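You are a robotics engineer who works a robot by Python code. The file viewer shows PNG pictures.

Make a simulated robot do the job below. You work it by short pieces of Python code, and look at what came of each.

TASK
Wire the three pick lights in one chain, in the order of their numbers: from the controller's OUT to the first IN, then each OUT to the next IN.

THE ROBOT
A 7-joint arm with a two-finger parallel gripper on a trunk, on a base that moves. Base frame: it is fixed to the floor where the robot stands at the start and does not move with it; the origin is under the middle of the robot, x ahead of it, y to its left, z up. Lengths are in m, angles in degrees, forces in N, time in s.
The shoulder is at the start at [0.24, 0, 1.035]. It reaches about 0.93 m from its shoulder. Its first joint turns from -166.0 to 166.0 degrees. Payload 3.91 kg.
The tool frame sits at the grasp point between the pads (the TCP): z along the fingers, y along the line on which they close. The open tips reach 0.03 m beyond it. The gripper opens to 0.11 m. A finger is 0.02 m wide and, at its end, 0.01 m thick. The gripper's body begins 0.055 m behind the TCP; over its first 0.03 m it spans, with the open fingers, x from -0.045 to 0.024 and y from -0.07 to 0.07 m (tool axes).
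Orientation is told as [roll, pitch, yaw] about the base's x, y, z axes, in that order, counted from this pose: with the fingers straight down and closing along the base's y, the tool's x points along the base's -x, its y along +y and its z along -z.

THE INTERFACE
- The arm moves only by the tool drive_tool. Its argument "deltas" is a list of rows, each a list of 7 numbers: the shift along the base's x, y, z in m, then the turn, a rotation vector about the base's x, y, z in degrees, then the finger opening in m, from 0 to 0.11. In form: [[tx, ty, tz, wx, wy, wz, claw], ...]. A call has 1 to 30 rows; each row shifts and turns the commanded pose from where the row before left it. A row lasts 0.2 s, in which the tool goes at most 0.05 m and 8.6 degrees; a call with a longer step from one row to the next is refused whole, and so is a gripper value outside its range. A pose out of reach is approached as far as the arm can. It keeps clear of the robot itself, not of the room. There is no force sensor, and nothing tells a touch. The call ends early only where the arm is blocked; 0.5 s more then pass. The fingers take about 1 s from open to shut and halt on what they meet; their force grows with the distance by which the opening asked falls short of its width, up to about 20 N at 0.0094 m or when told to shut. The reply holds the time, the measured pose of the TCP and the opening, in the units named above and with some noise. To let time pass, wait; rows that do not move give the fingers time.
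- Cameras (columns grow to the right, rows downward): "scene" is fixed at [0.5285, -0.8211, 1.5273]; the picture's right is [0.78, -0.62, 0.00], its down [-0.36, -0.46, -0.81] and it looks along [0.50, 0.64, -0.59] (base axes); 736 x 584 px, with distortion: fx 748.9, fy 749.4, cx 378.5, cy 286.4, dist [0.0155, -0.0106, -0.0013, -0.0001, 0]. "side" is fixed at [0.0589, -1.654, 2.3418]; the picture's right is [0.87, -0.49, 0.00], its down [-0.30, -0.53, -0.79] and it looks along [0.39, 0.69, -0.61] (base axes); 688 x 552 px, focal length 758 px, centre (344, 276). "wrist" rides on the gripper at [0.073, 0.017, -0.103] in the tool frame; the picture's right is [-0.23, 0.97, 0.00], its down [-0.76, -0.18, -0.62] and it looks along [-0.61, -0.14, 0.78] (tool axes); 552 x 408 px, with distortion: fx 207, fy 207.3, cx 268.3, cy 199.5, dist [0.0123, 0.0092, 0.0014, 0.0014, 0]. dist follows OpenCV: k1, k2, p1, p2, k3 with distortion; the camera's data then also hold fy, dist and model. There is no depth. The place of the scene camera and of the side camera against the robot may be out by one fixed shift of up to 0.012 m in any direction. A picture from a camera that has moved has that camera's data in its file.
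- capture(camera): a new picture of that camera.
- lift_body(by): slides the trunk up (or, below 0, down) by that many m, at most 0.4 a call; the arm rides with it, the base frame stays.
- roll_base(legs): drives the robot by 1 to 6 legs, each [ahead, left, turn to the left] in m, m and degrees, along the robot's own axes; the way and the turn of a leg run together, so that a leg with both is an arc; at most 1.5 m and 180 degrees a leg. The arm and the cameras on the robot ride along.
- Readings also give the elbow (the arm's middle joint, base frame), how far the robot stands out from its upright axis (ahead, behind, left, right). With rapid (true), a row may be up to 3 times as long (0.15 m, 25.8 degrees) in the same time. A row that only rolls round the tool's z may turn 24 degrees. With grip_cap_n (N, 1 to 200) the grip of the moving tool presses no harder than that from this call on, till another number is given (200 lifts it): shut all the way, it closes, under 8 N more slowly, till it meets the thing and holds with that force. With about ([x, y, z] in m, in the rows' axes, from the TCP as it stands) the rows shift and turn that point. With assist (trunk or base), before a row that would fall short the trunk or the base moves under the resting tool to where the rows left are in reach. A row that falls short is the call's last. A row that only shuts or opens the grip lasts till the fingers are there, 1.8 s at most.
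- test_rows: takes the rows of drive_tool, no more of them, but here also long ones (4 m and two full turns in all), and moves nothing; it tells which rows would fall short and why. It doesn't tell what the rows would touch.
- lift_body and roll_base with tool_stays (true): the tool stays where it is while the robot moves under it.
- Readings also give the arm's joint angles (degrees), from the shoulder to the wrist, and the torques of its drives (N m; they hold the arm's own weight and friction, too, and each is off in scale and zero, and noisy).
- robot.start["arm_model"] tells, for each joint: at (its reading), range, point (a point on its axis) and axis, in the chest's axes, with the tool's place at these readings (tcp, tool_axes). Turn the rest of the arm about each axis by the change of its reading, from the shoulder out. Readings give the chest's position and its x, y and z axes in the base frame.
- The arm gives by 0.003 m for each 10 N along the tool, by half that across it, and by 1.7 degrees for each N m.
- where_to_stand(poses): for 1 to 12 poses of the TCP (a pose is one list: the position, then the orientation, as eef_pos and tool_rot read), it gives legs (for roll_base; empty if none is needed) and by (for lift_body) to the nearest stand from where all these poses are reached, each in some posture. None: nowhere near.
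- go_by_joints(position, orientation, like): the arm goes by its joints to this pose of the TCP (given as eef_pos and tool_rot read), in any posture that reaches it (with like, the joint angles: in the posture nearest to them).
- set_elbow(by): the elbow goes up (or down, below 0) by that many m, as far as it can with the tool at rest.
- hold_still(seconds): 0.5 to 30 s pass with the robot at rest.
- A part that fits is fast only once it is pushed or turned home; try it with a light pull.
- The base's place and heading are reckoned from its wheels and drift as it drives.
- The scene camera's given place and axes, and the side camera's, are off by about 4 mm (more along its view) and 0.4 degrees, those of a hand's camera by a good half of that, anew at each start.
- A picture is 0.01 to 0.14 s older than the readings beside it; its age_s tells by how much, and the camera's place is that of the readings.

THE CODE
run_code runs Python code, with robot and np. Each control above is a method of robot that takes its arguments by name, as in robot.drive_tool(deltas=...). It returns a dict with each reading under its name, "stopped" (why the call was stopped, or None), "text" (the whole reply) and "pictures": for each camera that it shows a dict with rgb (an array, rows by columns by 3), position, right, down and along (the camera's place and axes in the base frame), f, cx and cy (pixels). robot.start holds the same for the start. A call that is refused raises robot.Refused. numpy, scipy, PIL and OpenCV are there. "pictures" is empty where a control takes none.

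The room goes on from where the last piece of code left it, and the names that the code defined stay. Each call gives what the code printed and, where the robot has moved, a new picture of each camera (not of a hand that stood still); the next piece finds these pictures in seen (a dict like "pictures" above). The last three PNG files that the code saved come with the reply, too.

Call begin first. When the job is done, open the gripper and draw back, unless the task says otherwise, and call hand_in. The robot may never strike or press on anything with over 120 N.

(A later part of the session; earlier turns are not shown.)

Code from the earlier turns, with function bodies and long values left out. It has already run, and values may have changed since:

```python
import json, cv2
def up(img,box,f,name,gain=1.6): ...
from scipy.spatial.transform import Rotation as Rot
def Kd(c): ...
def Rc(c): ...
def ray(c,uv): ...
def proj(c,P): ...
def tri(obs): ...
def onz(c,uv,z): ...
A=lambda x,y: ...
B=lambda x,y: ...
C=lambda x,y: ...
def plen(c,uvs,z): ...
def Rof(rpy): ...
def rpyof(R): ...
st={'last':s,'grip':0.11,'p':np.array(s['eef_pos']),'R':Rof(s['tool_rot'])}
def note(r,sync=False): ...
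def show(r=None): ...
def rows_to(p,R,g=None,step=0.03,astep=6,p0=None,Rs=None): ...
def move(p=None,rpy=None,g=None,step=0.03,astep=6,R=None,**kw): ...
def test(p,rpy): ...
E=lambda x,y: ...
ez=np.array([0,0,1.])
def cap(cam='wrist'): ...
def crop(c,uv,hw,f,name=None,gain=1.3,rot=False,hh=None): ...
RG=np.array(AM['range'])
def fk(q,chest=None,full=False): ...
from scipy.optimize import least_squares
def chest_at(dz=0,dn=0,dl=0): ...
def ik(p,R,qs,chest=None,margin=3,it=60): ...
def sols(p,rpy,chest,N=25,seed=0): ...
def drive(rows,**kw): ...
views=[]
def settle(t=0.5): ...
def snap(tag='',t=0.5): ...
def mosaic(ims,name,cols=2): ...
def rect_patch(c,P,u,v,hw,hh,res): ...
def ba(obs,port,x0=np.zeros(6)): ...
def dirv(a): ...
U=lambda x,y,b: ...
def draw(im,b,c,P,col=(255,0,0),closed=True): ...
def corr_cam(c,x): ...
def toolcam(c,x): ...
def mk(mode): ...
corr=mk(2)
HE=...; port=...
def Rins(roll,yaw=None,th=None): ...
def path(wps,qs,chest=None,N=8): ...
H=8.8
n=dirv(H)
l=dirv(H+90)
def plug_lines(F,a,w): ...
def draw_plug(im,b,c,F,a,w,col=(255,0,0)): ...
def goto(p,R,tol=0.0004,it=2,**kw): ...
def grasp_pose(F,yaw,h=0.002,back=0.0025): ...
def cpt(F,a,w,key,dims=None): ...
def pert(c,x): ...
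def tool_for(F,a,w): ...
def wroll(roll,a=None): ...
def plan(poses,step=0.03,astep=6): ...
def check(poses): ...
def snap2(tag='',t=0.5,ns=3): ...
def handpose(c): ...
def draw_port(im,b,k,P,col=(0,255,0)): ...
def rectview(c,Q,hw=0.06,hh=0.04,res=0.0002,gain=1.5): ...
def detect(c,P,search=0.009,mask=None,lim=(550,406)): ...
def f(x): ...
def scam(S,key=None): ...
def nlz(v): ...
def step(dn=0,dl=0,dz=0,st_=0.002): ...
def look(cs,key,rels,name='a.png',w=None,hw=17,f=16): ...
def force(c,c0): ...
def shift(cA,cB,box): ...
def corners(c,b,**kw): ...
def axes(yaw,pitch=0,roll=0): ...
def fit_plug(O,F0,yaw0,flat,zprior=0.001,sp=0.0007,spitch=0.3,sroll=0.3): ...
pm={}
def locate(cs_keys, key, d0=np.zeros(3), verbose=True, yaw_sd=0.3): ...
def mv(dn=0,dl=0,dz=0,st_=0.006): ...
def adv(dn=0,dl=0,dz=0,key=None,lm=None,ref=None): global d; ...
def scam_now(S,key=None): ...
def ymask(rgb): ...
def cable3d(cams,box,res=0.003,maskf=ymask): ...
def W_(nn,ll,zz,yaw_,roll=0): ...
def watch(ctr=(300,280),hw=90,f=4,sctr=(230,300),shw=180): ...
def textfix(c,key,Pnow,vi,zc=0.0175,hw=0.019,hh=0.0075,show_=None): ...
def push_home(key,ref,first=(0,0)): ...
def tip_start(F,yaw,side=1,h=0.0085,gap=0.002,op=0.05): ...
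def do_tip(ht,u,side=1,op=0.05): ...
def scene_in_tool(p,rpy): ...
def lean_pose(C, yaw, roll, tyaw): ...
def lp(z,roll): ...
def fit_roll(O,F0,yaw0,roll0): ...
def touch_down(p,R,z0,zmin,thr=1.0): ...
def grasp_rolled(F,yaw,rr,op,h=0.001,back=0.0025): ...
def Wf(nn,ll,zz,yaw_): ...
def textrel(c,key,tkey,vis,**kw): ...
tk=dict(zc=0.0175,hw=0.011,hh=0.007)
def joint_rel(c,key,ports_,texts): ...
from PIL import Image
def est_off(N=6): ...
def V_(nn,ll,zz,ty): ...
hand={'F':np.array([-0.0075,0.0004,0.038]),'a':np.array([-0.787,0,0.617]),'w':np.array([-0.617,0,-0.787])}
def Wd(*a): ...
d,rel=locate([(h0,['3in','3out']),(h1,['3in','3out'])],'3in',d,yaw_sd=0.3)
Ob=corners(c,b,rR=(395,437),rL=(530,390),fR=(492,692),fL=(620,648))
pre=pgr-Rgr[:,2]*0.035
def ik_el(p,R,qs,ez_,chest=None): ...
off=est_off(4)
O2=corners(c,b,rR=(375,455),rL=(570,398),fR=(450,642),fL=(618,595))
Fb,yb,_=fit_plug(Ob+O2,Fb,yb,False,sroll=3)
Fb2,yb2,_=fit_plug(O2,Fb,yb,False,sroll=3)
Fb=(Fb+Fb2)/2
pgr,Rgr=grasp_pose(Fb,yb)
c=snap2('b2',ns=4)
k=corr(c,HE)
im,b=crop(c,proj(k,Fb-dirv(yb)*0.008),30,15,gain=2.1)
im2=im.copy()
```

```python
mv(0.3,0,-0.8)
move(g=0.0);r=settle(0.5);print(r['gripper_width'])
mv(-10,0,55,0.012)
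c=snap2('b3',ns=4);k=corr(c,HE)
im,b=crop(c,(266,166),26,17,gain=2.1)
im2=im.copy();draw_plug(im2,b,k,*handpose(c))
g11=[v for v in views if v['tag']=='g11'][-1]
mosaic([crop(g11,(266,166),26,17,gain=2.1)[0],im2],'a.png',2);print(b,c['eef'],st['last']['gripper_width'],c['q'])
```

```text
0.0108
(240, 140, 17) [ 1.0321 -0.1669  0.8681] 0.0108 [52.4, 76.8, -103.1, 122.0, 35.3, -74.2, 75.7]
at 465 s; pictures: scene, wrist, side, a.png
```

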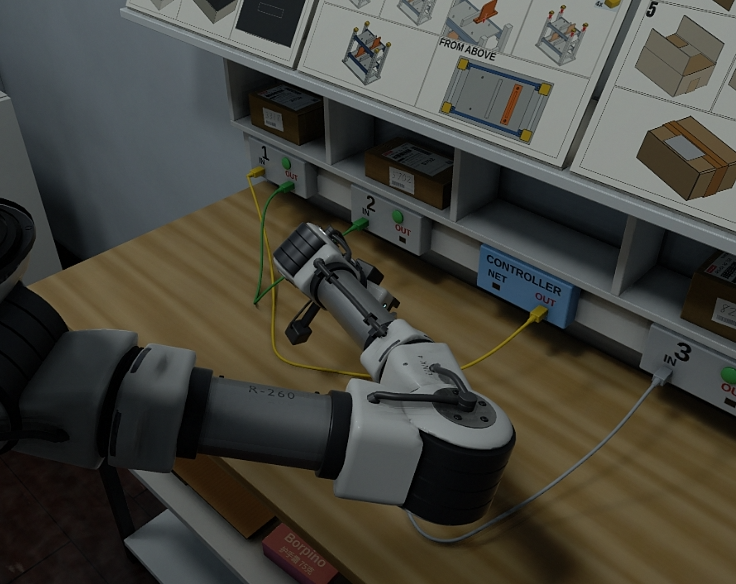

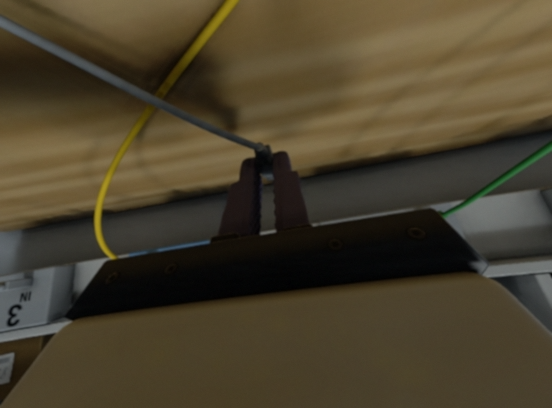

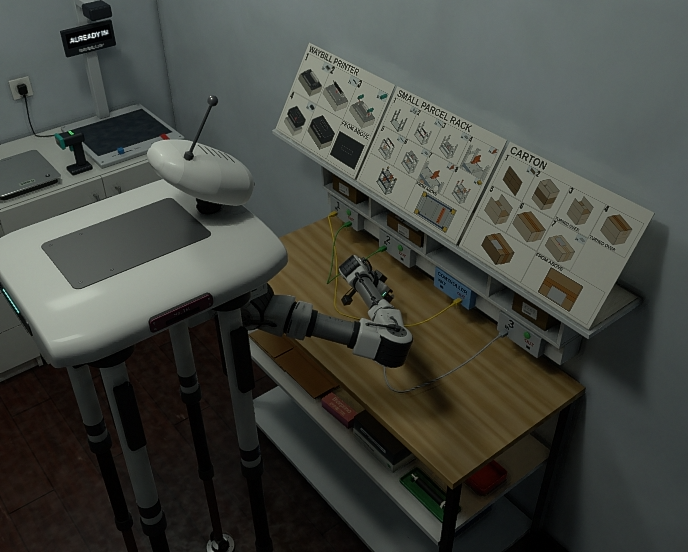

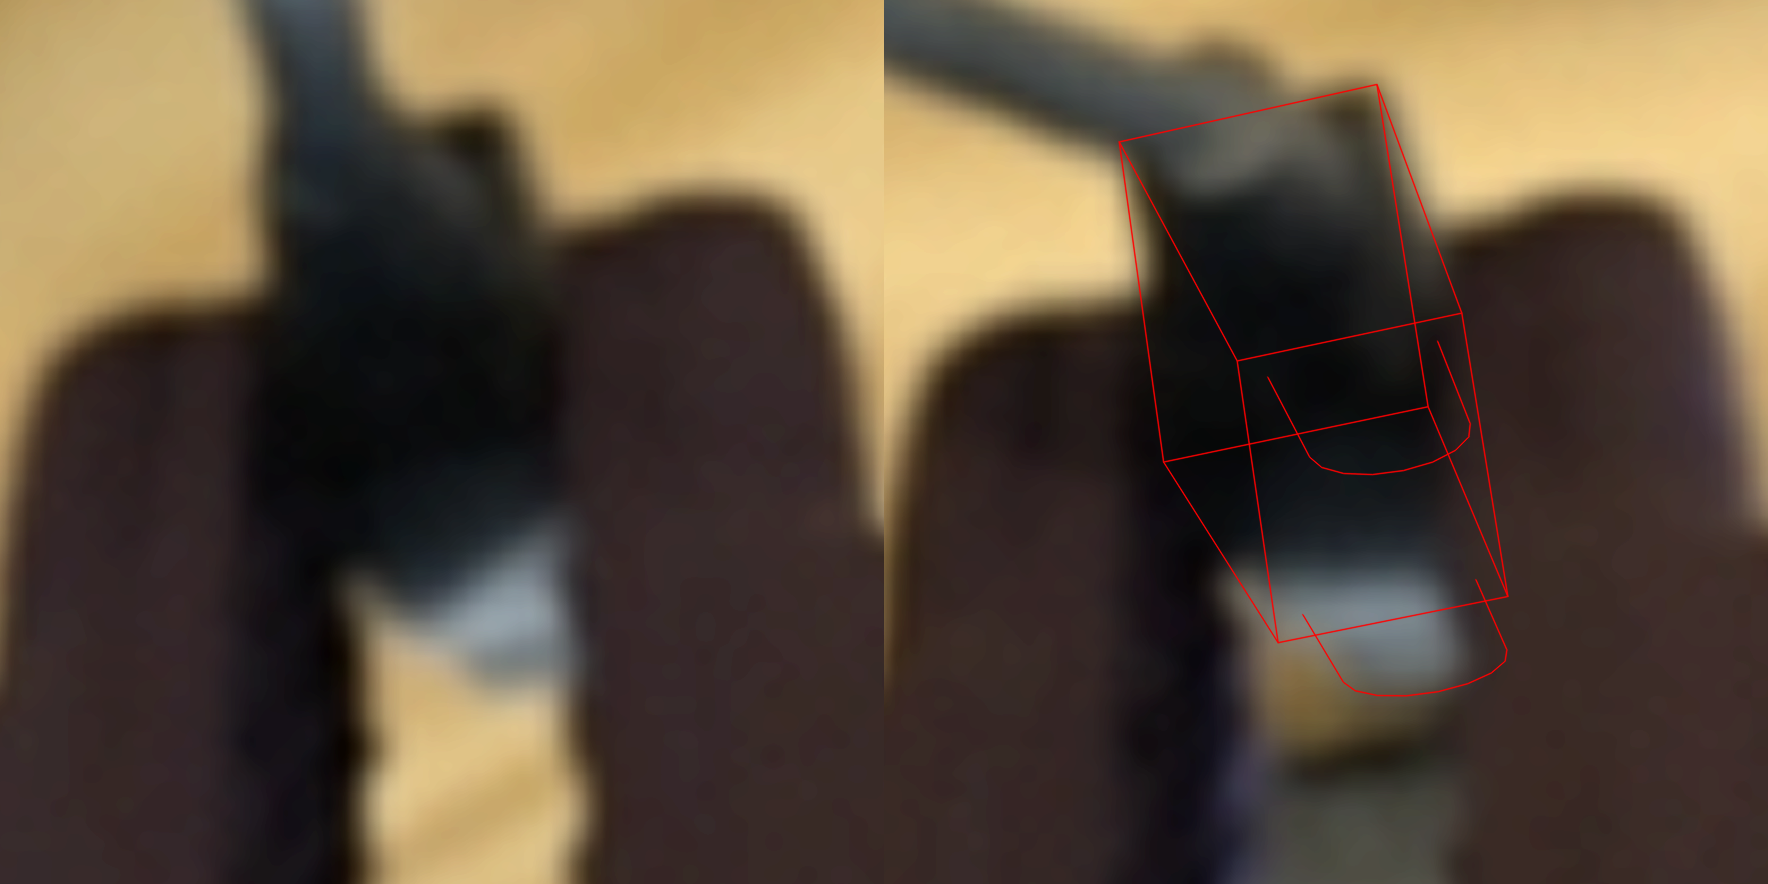

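```python
hand['F']=hand['F']-0.0006*hand['w']
drive(plan([W_(1.03,-0.31,0.90,H,15),W_(1.04,-0.29,0.93,H,40)],0.02,5))
print(st['last']['joint angles'],st['last']['elbow'])
r=robot.set_elbow(by=float(1.07-st['last']['elbow'][2]));print(r['text'].split('time_s')[0],r['joint angles'],r['elbow']);note(r,True)
qa=np.array(r['joint angles'])
pB,RB=W_(1.055,-0.27,0.93,H,90)
qb,e=ik_el(pB,RB,np.array([56,80,-118,104,78,24,85.]),1.09);print(np.round(qb),e)
for t in np.linspace(0,1,7):
    p_,R_,J,ax=fk(qa+(qb-qa)*t,None,True);print(round(t,2),nlz(p_+R_@hand['F']),nlz(R_@hand['a']),nlz(R_@hand['w']),nlz(J[3]))
c=snap2('b4')
```

```text
[64.9, 65.8, -90.3, 122.6, 53.7, -51.4, 72.7] [0.7496, -0.5753, 1.0066]
 [64.3, 76.0, -95.5, 122.6, 53.9, -43.4, 80.8] [0.759, -0.5889, 1.0646]
[  61.   83. -119.  109.   75.   25.   87.] 3.6637582756917224e-08
0.0 [ 1.038  -0.292   0.9302] [1.     0.0022 0.0013] [ 0.0005 -0.6441  0.765 ] [ 0.6614 -0.6995  1.0632]
0.17 [ 1.0361 -0.2679  0.9226] [ 0.9989  0.046  -0.0149] [ 0.0443 -0.7484  0.6619] [ 0.6647 -0.6987  1.0675]
0.33 [ 1.0354 -0.2514  0.9191] [ 0.9972  0.0719 -0.0238] [ 0.0733 -0.837   0.5423] [ 0.6679 -0.698   1.0719]
0.5 [ 1.0368 -0.2432  0.9188] [ 0.9965  0.0799 -0.0261] [ 0.0836 -0.9078  0.4111] [ 0.6709 -0.6973  1.0763]
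0.67 [ 1.0408 -0.2435  0.9211] [ 0.9973  0.0701 -0.0227] [ 0.0736 -0.9591  0.2736] [ 0.6738 -0.6966  1.0808]
0.83 [ 1.0471 -0.2525  0.925 ] [ 0.999   0.0431 -0.0139] [ 0.0446 -0.9899  0.1351] [ 0.6765 -0.696   1.0854]
1.0 [ 1.055 -0.27   0.93 ] [ 1.0001 -0.     -0.    ] [-0.     -1.0001  0.    ] [ 0.6791 -0.6953  1.09  ]
at 468 s; pictures: scene, wrist, side
```

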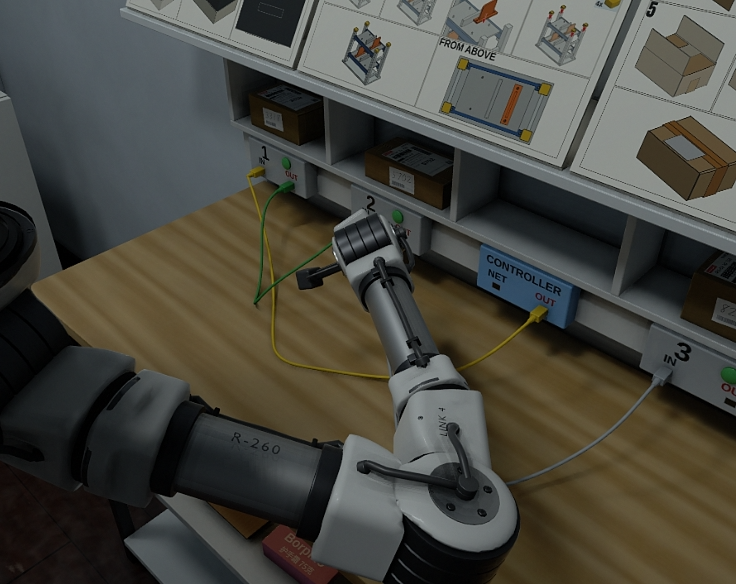

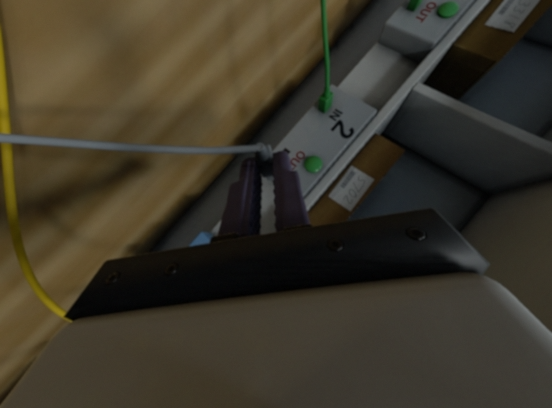

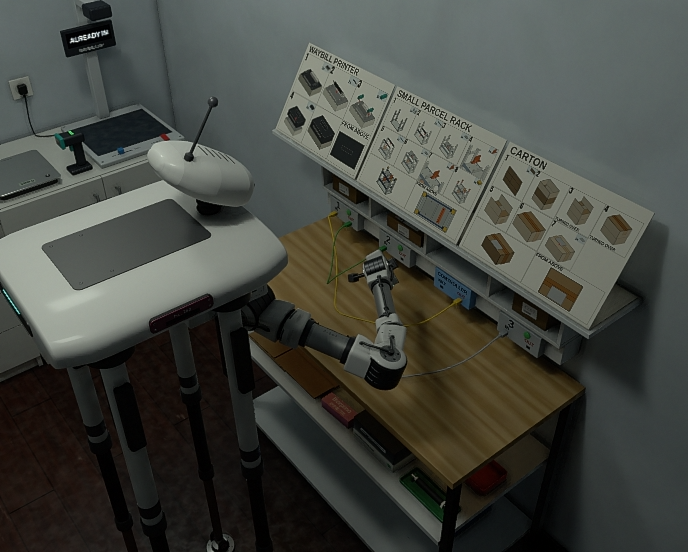

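```python
r=robot.go_by_joints(position=[float(v) for v in pB],orientation=[float(v) for v in rpyof(RB)],like=[float(v) for v in qb])
print(r['text']);note(r,True)
c=snap2('b5',ns=4);k=corr(c,HE)
im,b=crop(c,(265,160),64,7,gain=1.7)
im2=im.copy();draw_plug(im2,b,k,*handpose(c));draw_port(im2,b,k,pm['2out']+d)
mosaic([im,im2],'a.png',2);print(rpyof(RB),rpyof(st['R']),st['grip'])
```

```text
time_s: 470.4
eef_pos: [1.0592, -0.1354, 0.93]
tool_rot: [90.0, 0.0, -29.1]
gripper_width: 0.0108
joint angles: [61.8, 80.6, -118.0, 108.6, 71.1, 22.8, 89.9]
joint torques: [0.84, 15.09, 8.96, 2.94, 0.23, 0.78, -0.17]
elbow: [0.772, -0.5852, 1.0782]
trunk travel left (down, up): [-0.671, 0.012]
robot x, y, heading: [0.2988, -0.3501, 8.3]
stands out: [0.807, 0.34, 0.34, 0.366]
chest position: [0.4394, -0.333, 1.1556]
chest axes: [[0.9904, 0.1384, 0.0], [-0.1384, 0.9904, 0.0], [0.0, 0.0, 1.0]]
[ 90.      -0.     -29.2961] [ 90.    0.  -29.1] 0.0
at 471 s; pictures: scene, wrist, side, a.png
```

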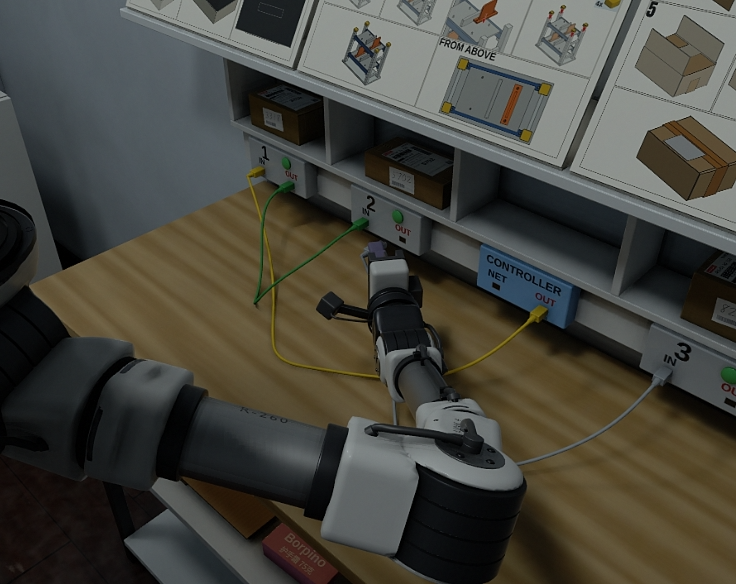

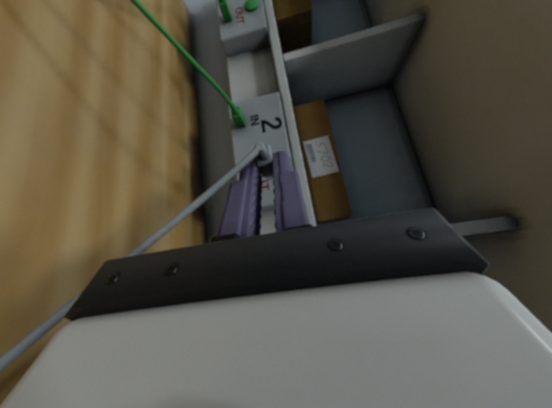

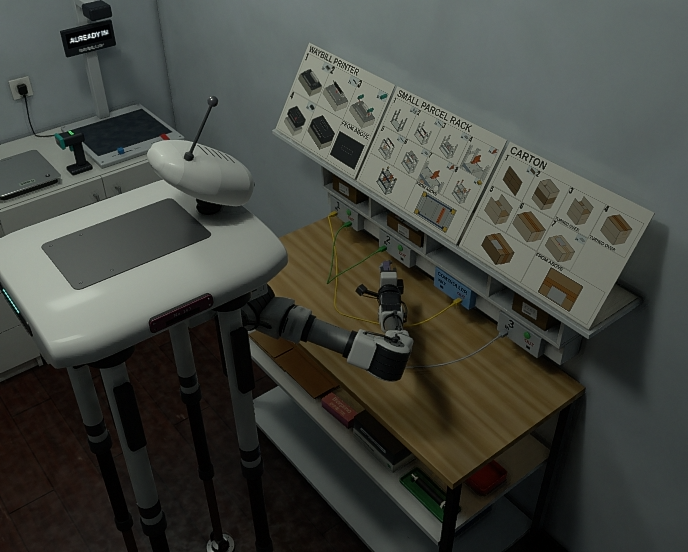

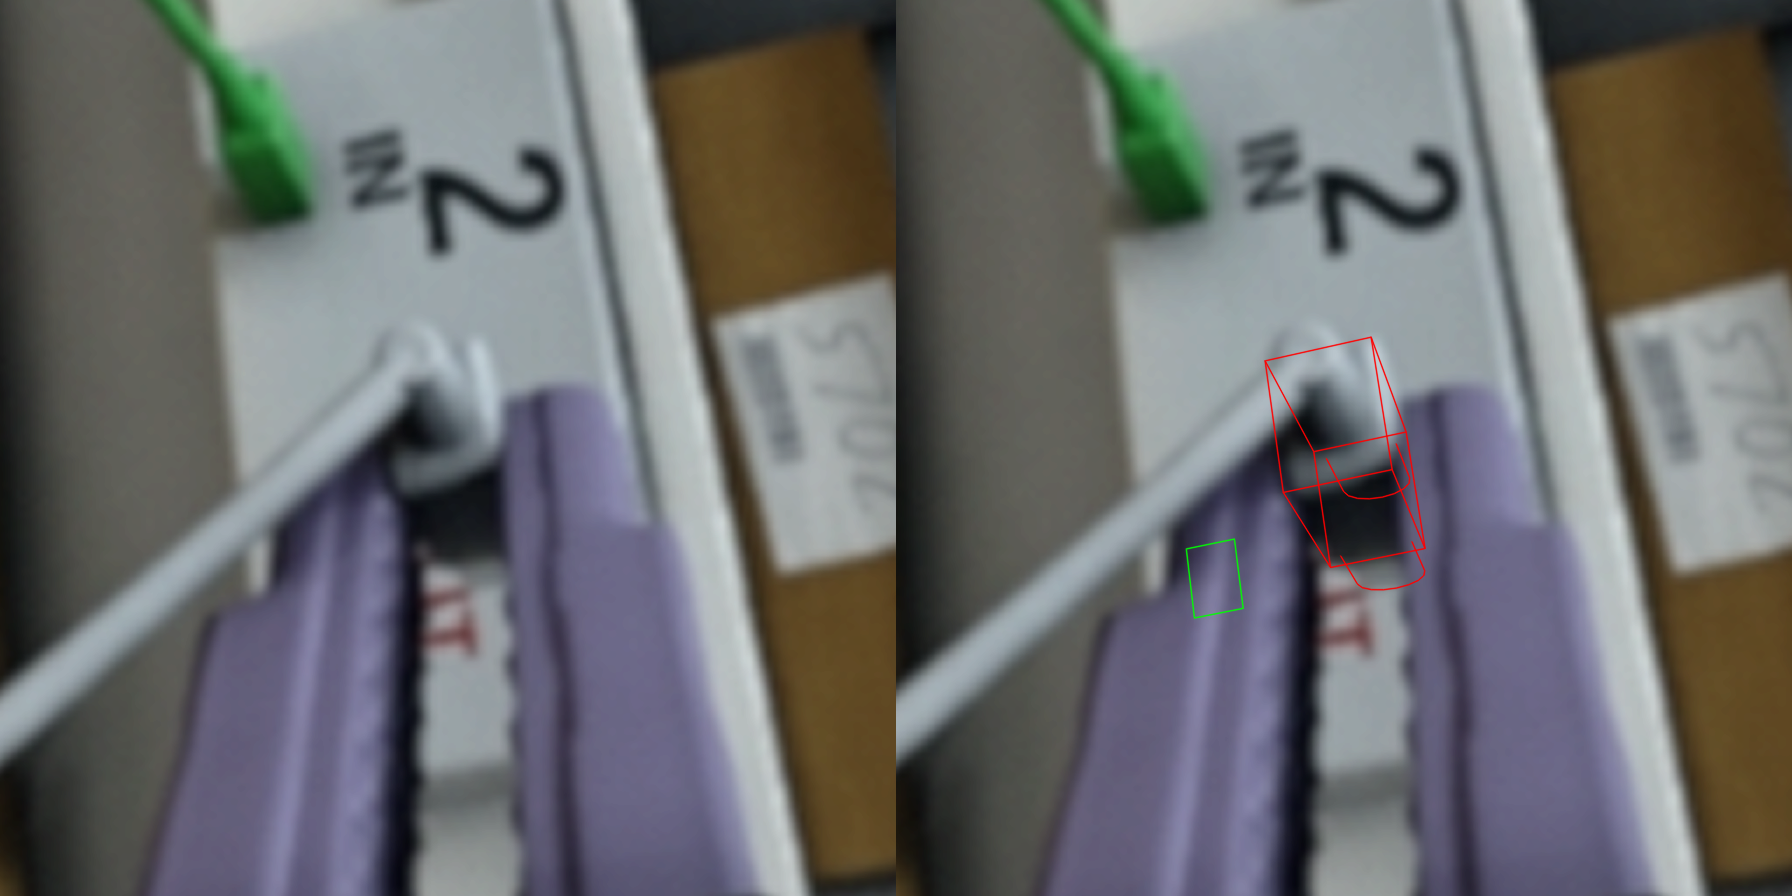

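```python
off=est_off(4);print(off)
d2=(-0.002)*n-0.0075*l-0.0006*ez
k=corr(c,HE);Fh=handpose(c)[0]
im,b=crop(c,(265,170),64,7,gain=1.7)
for i,rl in enumerate([(-50,0,42),(-45,22,3),(-45,0,-25),(-45,-45,-5),(-45,-20,-22),(-45,-15,35),(-19,0,0)]):
    P=Fh-(rl[0]*n+rl[1]*l+rl[2]*ez)*1e-3
    draw_port(im,b,k,P);u=(proj(k,P)-np.array(b[:2])+0.5)*b[2];cv2.putText(im,str(i),(int(u[0]),int(u[1])),0,0.8,(255,255,0),2)
Image.fromarray(im).save('a.png')
print(tk)
```

```text
[ 0.0002 -0.0004 -0.0002]
{'zc': 0.0175, 'hw': 0.011, 'hh': 0.007}
at 473 s; pictures: scene, wrist, side, a.png
```

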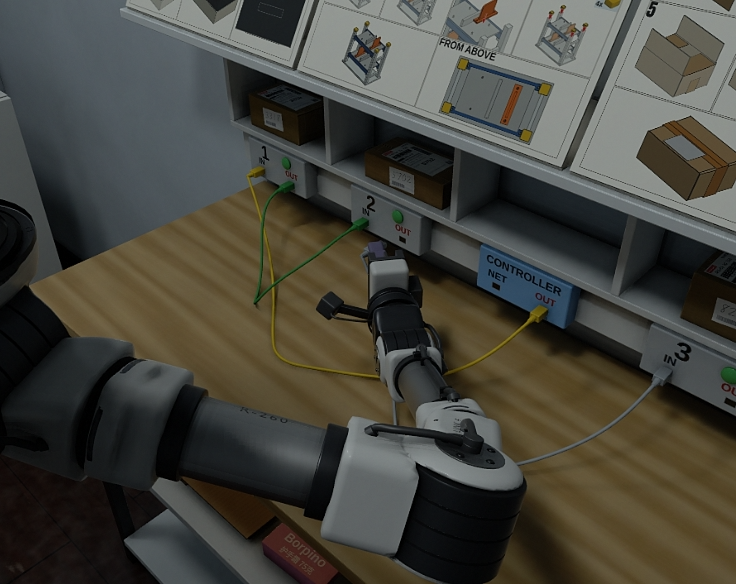

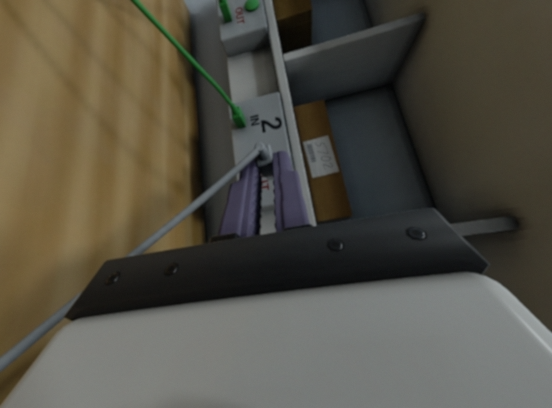

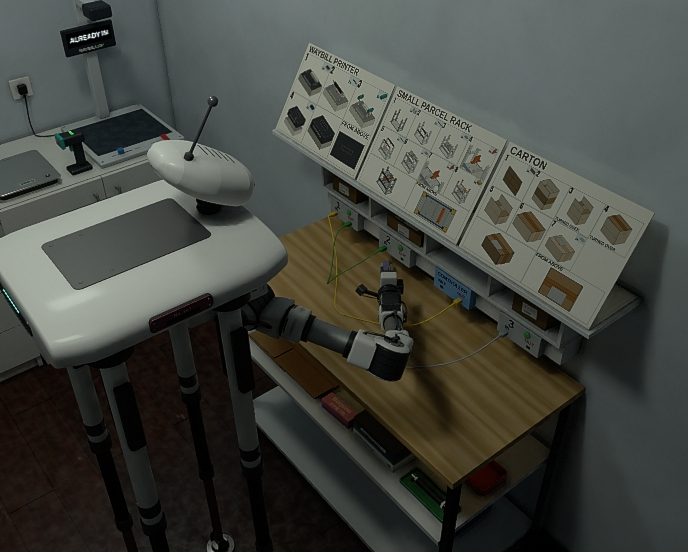

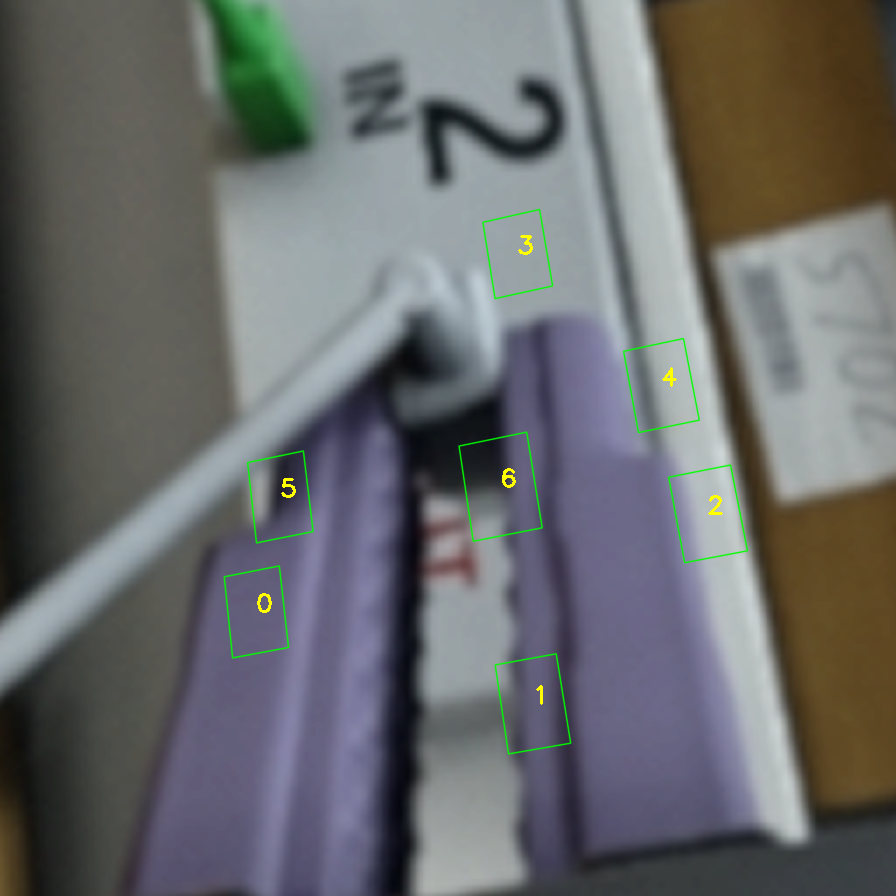

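```python
d=d2.copy()
def goF(key,rl,step=0.012):
    p,R=tool_for(pm[key]+d+(rl[0]*n+rl[1]*l+rl[2]*ez)*1e-3,n,-l);move(p+off,R=R,step=step)
goF('2out',(-65,-48,10));goF('2out',(-44,-48,-3))
hA=snap2('hA',ns=4);print(hA['q'],st['last']['elbow'])
goF('2out',(-42,12,11))
hC=snap2('hC',ns=4);print(hC['q'],st['last']['elbow'])
ims=[]
for x in (hA,hC):
    k=corr(x,HE);im,b=crop(x,(268,160),64,7,gain=1.7);draw_port(im,b,k,pm['2out']+d);ims.append(im)
mosaic(ims,'a.png',2)
```

```text
[55.7, 81.2, -123.0, 96.2, 65.5, 31.7, 98.7] [0.7972, -0.5586, 1.0801]
[53.1, 76.2, -116.3, 99.1, 72.3, 22.8, 88.6] [0.8025, -0.5397, 1.0533]
at 478 s; pictures: scene, wrist, side, a.png
```

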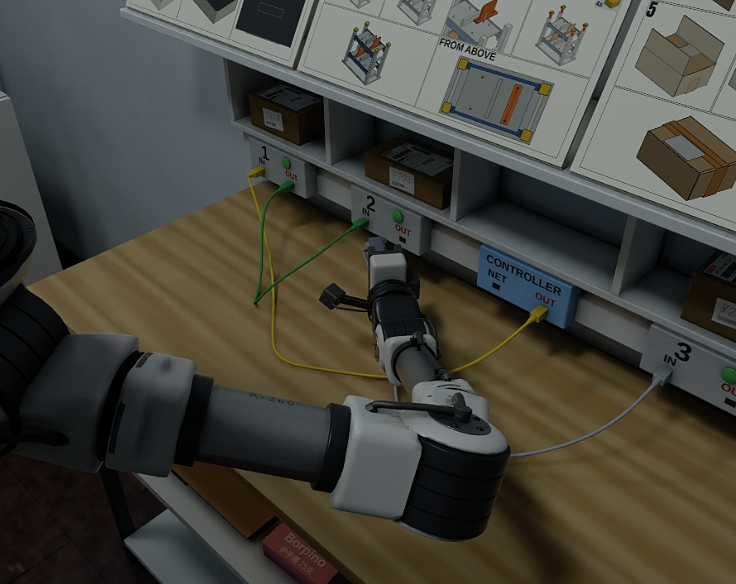

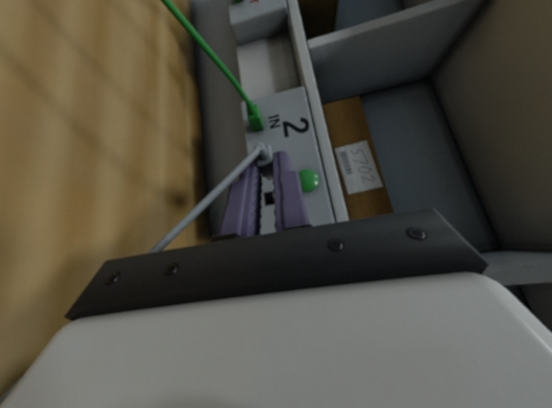

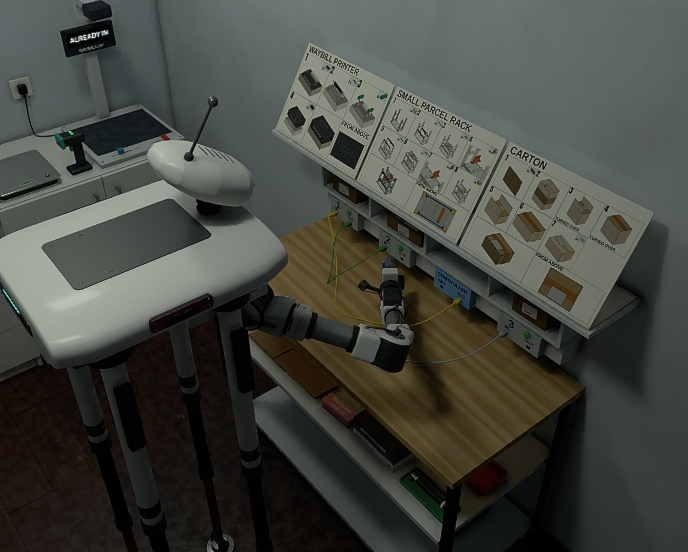

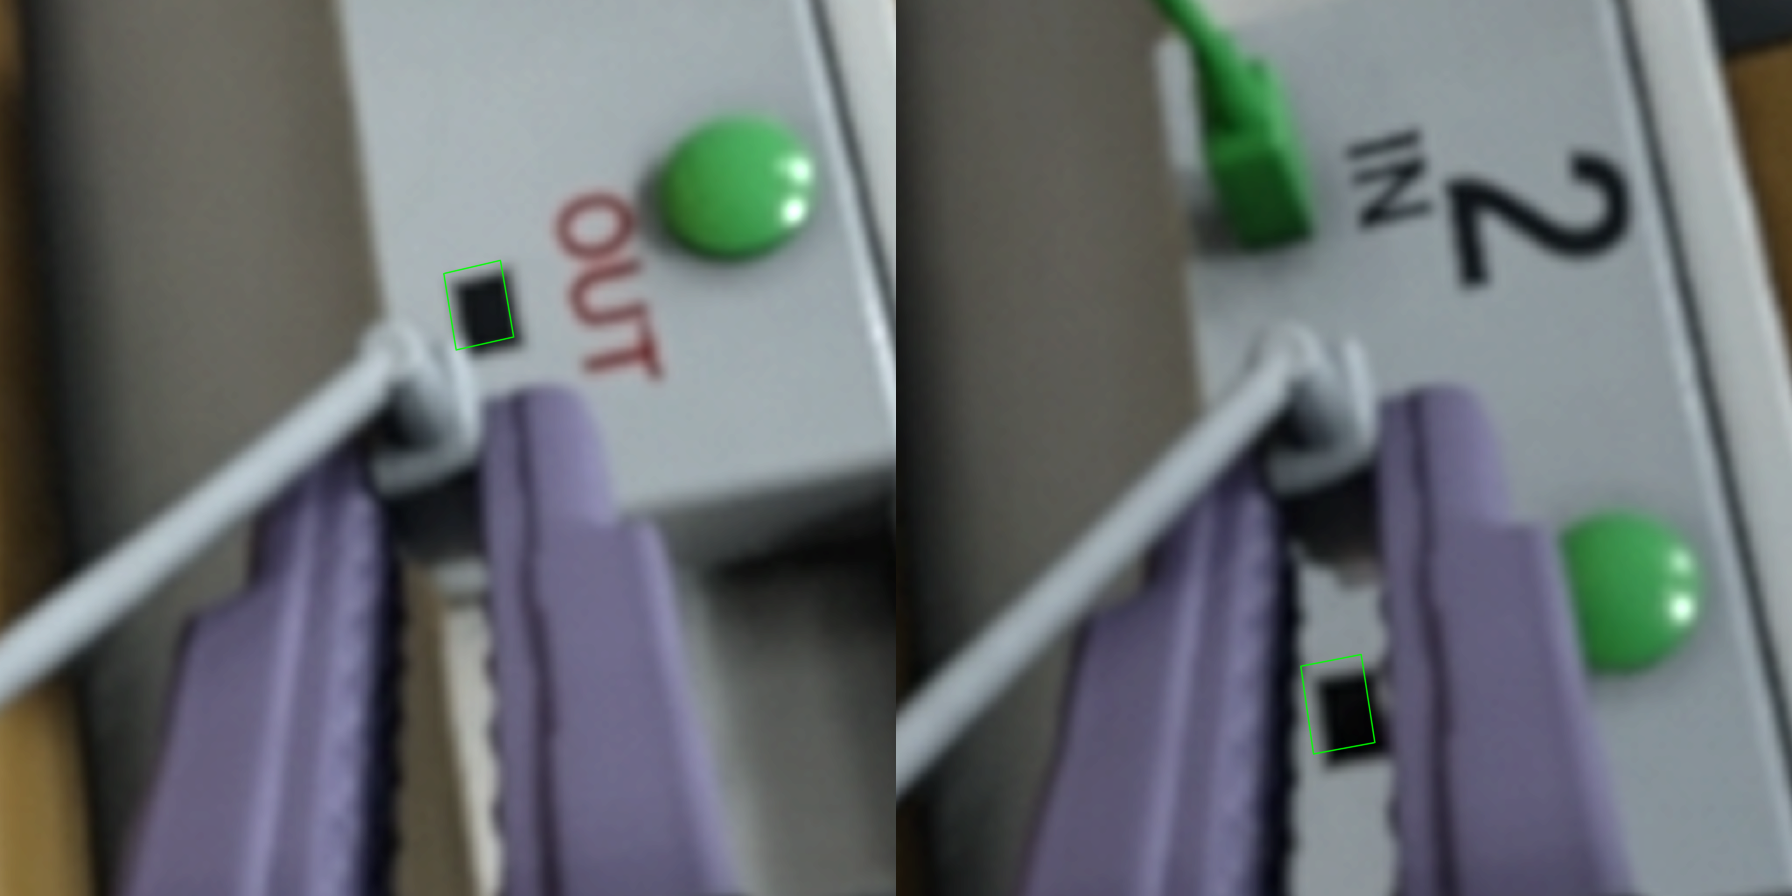

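```python
mv(0,0,2.5)
hD=snap2('hD',ns=4)
def bundle(items,key,d0):
    obs_=[]
    for i,(c_,ports_,texts) in enumerate(items):
        k_=corr(c_,HE)
        for kk_ in ports_:
            D_=detect(k_,pm[kk_]+d0,0.004);obs_.append((i,pm[kk_],D_['uv'],0.2));print(' port',i,np.round(D_['x'][:4],2),round(D_['rms'],3))
        for tkey,rkey,vis,kw in texts:
            oo=[textfix(c_,rkey,pm[tkey]+d0,vi,**kw) for vi in vis];o_=np.mean([o[0] for o in oo],axis=0);P_=pm[tkey]+kw.get('zc',0.0175)*ez
            print(' text',i,tkey,np.round(nlz(o_)*1e3,2),np.round([o[1] for o in oo],3))
            obs_.append((i,P_,proj(k_,P_+d0+o_),0.25))
    N=len(items)
    def f(x):
        Rz=Rot.from_rotvec([0,0,x[3]]).as_matrix();res=[];ks_=[pert(it[0],x[4+6*i:10+6*i]) for i,it in enumerate(items)]
        for i,P_,u,s_ in obs_: res+=list((proj(ks_[i],pm[key]+x[:3]+Rz@(P_-pm[key]))-u)/s_)
        for i in range(N): res+=list(x[4+6*i:7+6*i]/0.0006)+list(x[7+6*i:10+6*i]/np.radians(0.12))
        return res+[x[0]/0.01,x[1]/0.01,x[2]/0.003,(x[3]+np.radians(0.2))/np.radians(0.3)]
    o=least_squares(f,np.r_[d0,np.zeros(1+6*N)],x_scale=1e-3);x=o.x
    c_=items[-1][0];Fh=handpose(c_)[0];Fh=c_['eef']+x[-6:-3]+Rot.from_rotvec(x[-3:]).apply(Fh-c_['eef'])
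    rel=nlz(Fh-pm[key]-x[:3])*1e3
    C=np.linalg.inv(o.jac.T@o.jac)[:3,:3];M=np.array([n,l,ez]);print('sd',np.sqrt(np.diag(M@C@M.T))*1e3)
    print('shift',nlz(x[:3])*1e3,'yaw',np.degrees(x[3]),'rms',np.sqrt(np.mean(np.square(o.fun))),'plug rel',rel)
    return x[:3],rel
d=d2-0.0015*l+0.0015*ez
TI=('2in','3in',[9,8,5],tk);TO=('2out','2out',[0,2,4],{})
b5=[v for v in views if v['tag']=='b5'][-1]
items=[(b5,[],[TI]),(hA,['2out'],[TI,TO]),(hC,[],[TI]),(hD,['2out'],[TI])]
d,rel=bundle(items,'2out',d)
ims=[]
for x in (hA,hD):
    k=corr(x,HE);im,b=crop(x,proj(k,pm['2out']+d),22,20,gain=1.7);draw_port(im,b,k,pm['2out']+d);ims.append(im)
mosaic(ims,'a.png',2)
ks=scam(hD['S'],'2out');im3,b3=crop(hD['S'],proj(ks,port['2out']-0.035*n),30,14,gain=2);im4=im3.copy();draw_plug(im3,b3,ks,port['2out']+(rel[0]*n+rel[1]*l+rel[2]*ez)*1e-3,n,l);draw_port(im3,b3,ks,port['2out'])
mosaic([im3,im4],'b.png',2)
```

```text
text 0 2in [-0.   -0.31 -0.89] [0.93  0.879 0.976]
 port 1 [0.25 0.36 6.13 4.17] 0.047
 text 1 2in [-0.   -0.88 -0.74] [0.954 0.91  0.982]
 text 1 2out [-0.   -0.58 -0.49] [0.973 0.971 0.963]
 text 2 2in [-0.   -1.15 -0.01] [0.974 0.947 0.969]
 port 3 [0.62 0.63 6.07 0.55] 0.214
 text 3 2in [-0.   -0.9  -0.48] [0.973 0.949 0.966]
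sd [0.9653 0.5494 0.3486]
shift [-1.7449 -9.3686  0.4026] yaw -0.23593081223817483 rms 0.32239488650698 plug rel [-42.2094  13.8544  11.8545]
at 479 s; pictures: scene, wrist, side, a.png, b.png
```

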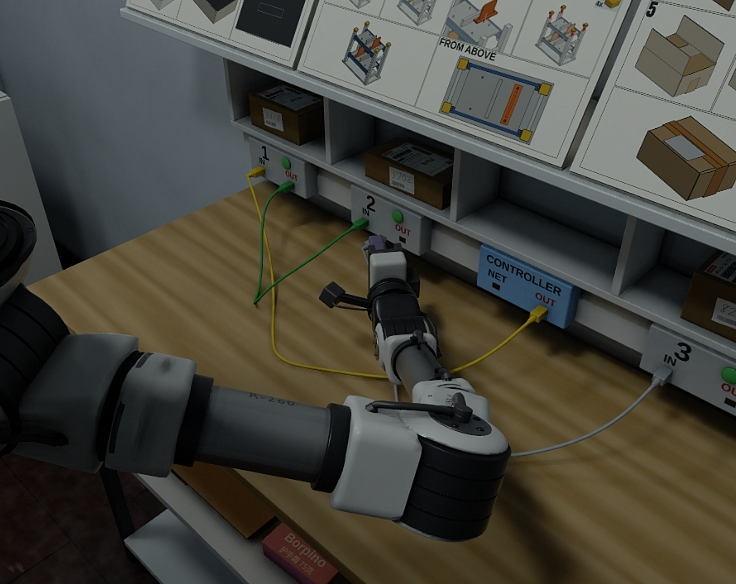

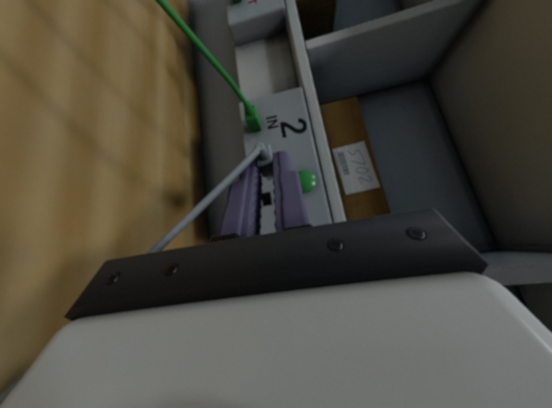

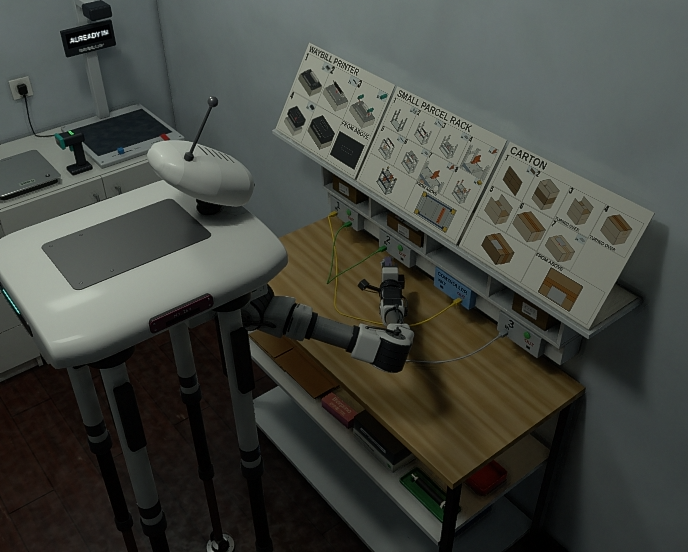

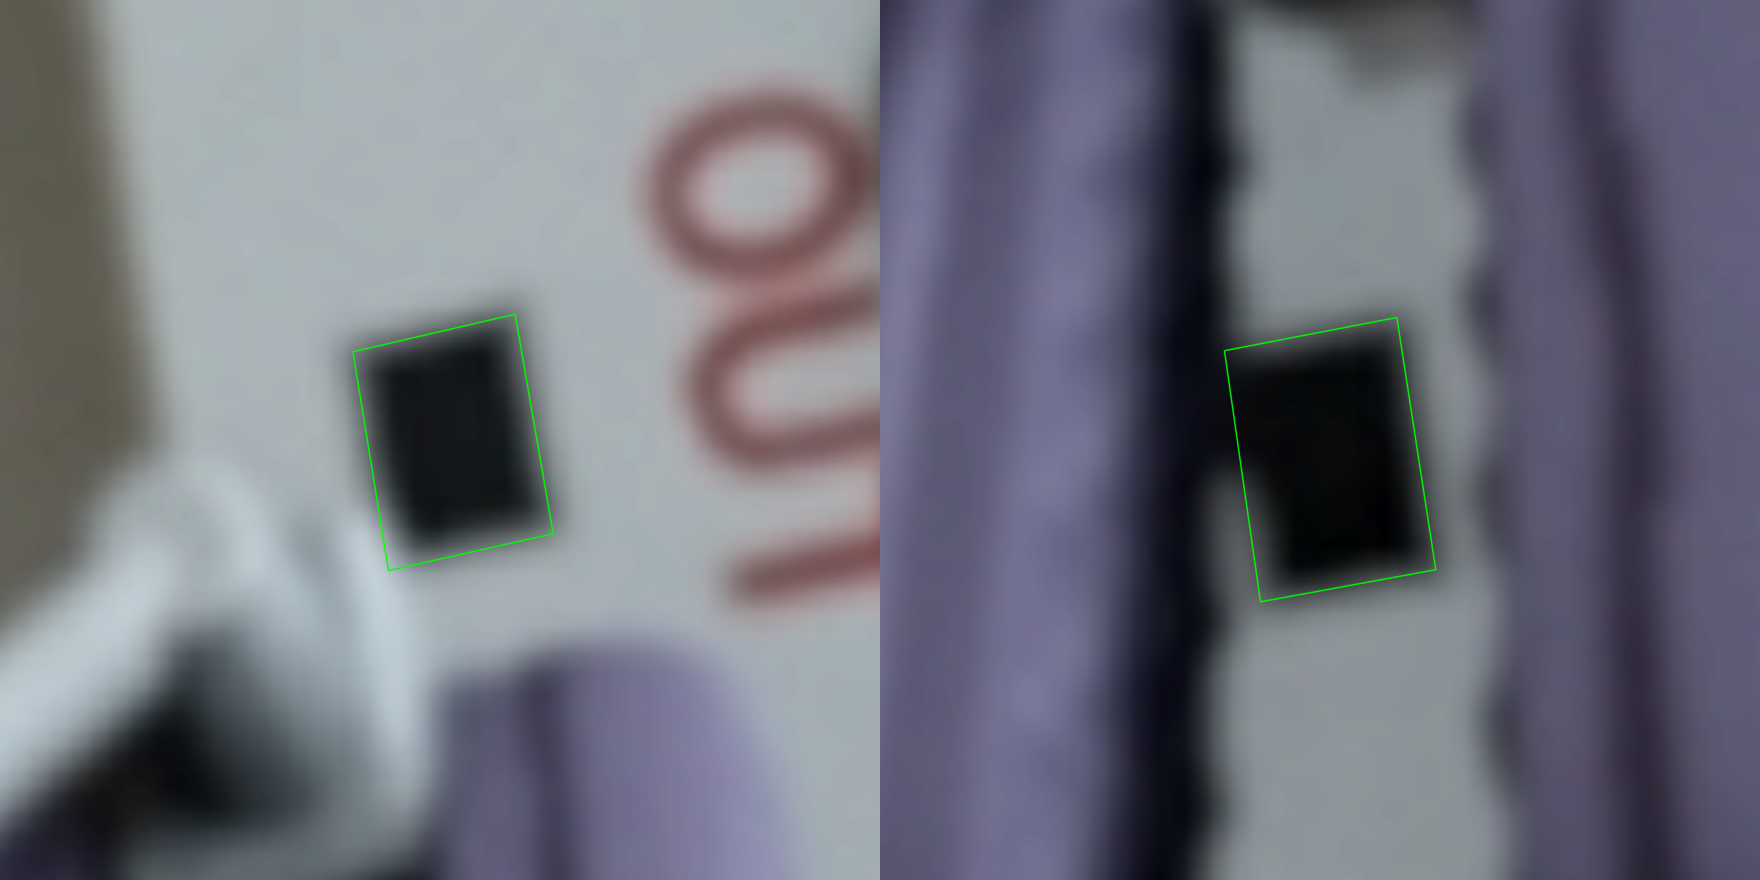

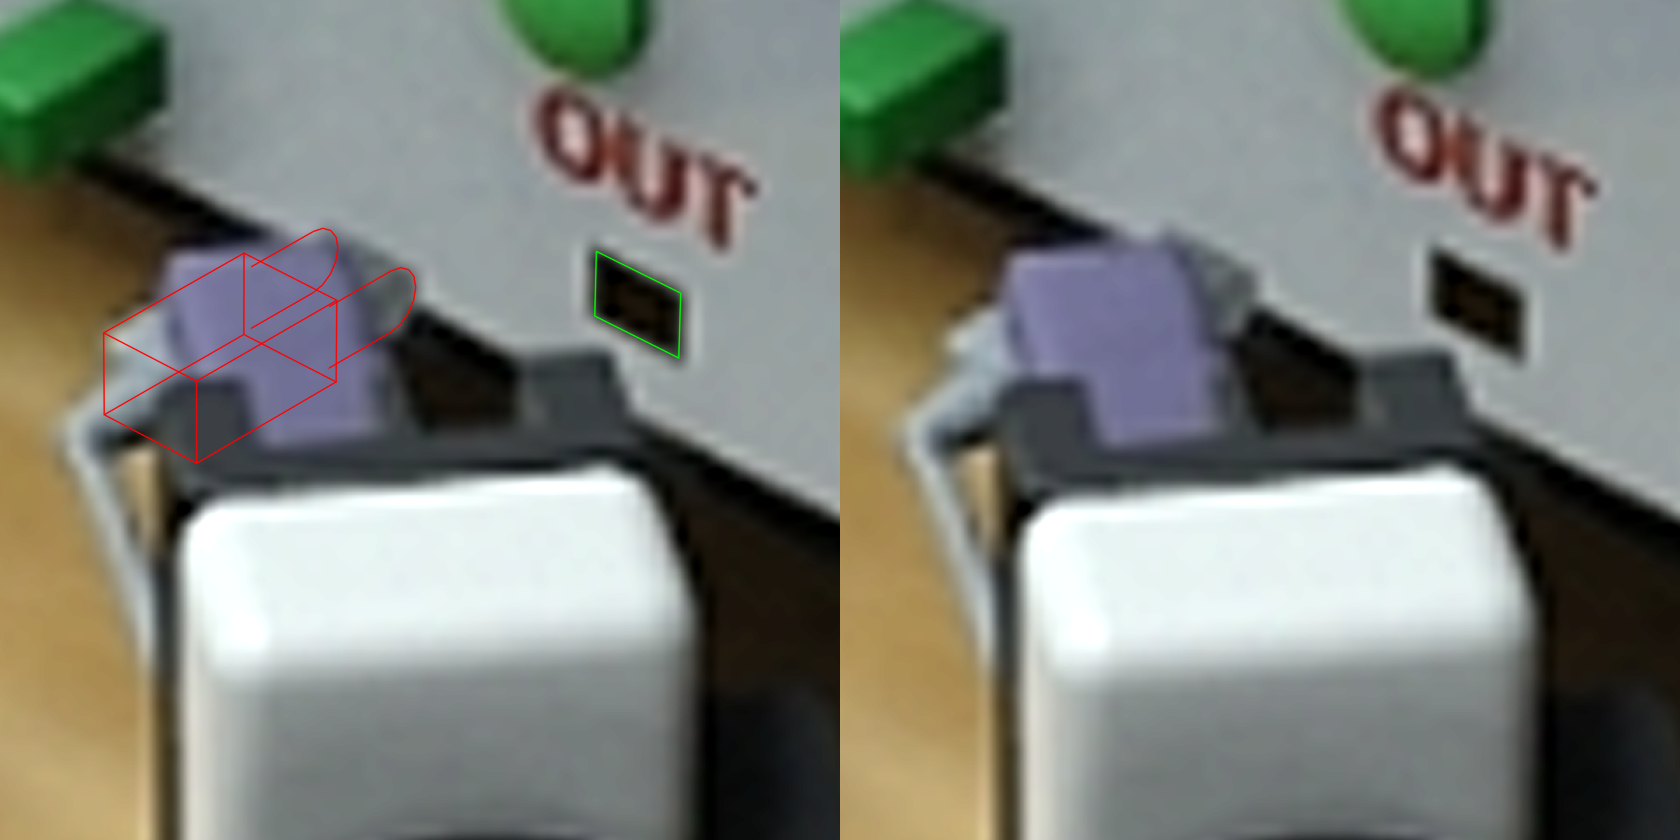

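```python
mv(10,-rel[1],-rel[2]);mv(-19-rel[0]-10,0,0)
hE=snap2('hE',ns=4)
items2=[(b5,[],[TI]),(hA,['2out'],[TI,TO]),(hC,[],[TI]),(hD,['2out'],[TI]),(hE,[],[TI])]
d,rel=bundle(items2,'2out',d)
print('reading rel',nlz(handpose(hE)[0]-pm['2out']-d)*1e3,hE['rpy'],hE['q'])
k=corr(hE,HE);im,b=crop(hE,(268,168),28,15,gain=1.9);im2=im.copy();draw_plug(im,b,k,*handpose(hE));draw_port(im,b,k,pm['2out']+d)
ks=scam(hE['S'],'2out');im3,b3=crop(hE['S'],proj(ks,port['2out']-0.018*n),21,20,gain=2);im4=im3.copy();draw_plug(im3,b3,ks,port['2out']+(rel[0]*n+rel[1]*l+rel[2]*ez)*1e-3,n,l);draw_port(im3,b3,ks,port['2out'])
mosaic([im,im2],'a.png',2);mosaic([im3,im4],'b.png',2)
```

```text
text 0 2in [ 0.    0.25 -0.44] [0.931 0.879 0.977]
 port 1 [-0.26 -0.12  6.13  4.17] 0.047
 text 1 2in [-0.   -0.26 -0.24] [0.954 0.91  0.982]
 text 1 2out [-0.   -0.07  0.02] [0.973 0.971 0.963]
 text 2 2in [-0.   -0.61  0.48] [0.974 0.948 0.969]
 port 3 [0.19 0.14 6.08 0.55] 0.212
 text 3 2in [-0.   -0.36  0.01] [0.974 0.95  0.966]
 text 4 2in [-0.   -1.93 -0.61] [0.979 0.956 0.969]
sd [0.9408 0.5453 0.311 ]
shift [-1.3299 -9.424   0.2651] yaw -0.2210884746798437 rms 0.3915961530640552 plug rel [-19.6416  -0.2129   0.0839]
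reading rel [-19.118   -0.8321  -0.3104] [ 90.1   0.1 -29.5] [50.0, 78.3, -118.4, 93.1, 68.8, 27.2, 95.8]
at 482 s; pictures: scene, wrist, side, a.png, b.png
```

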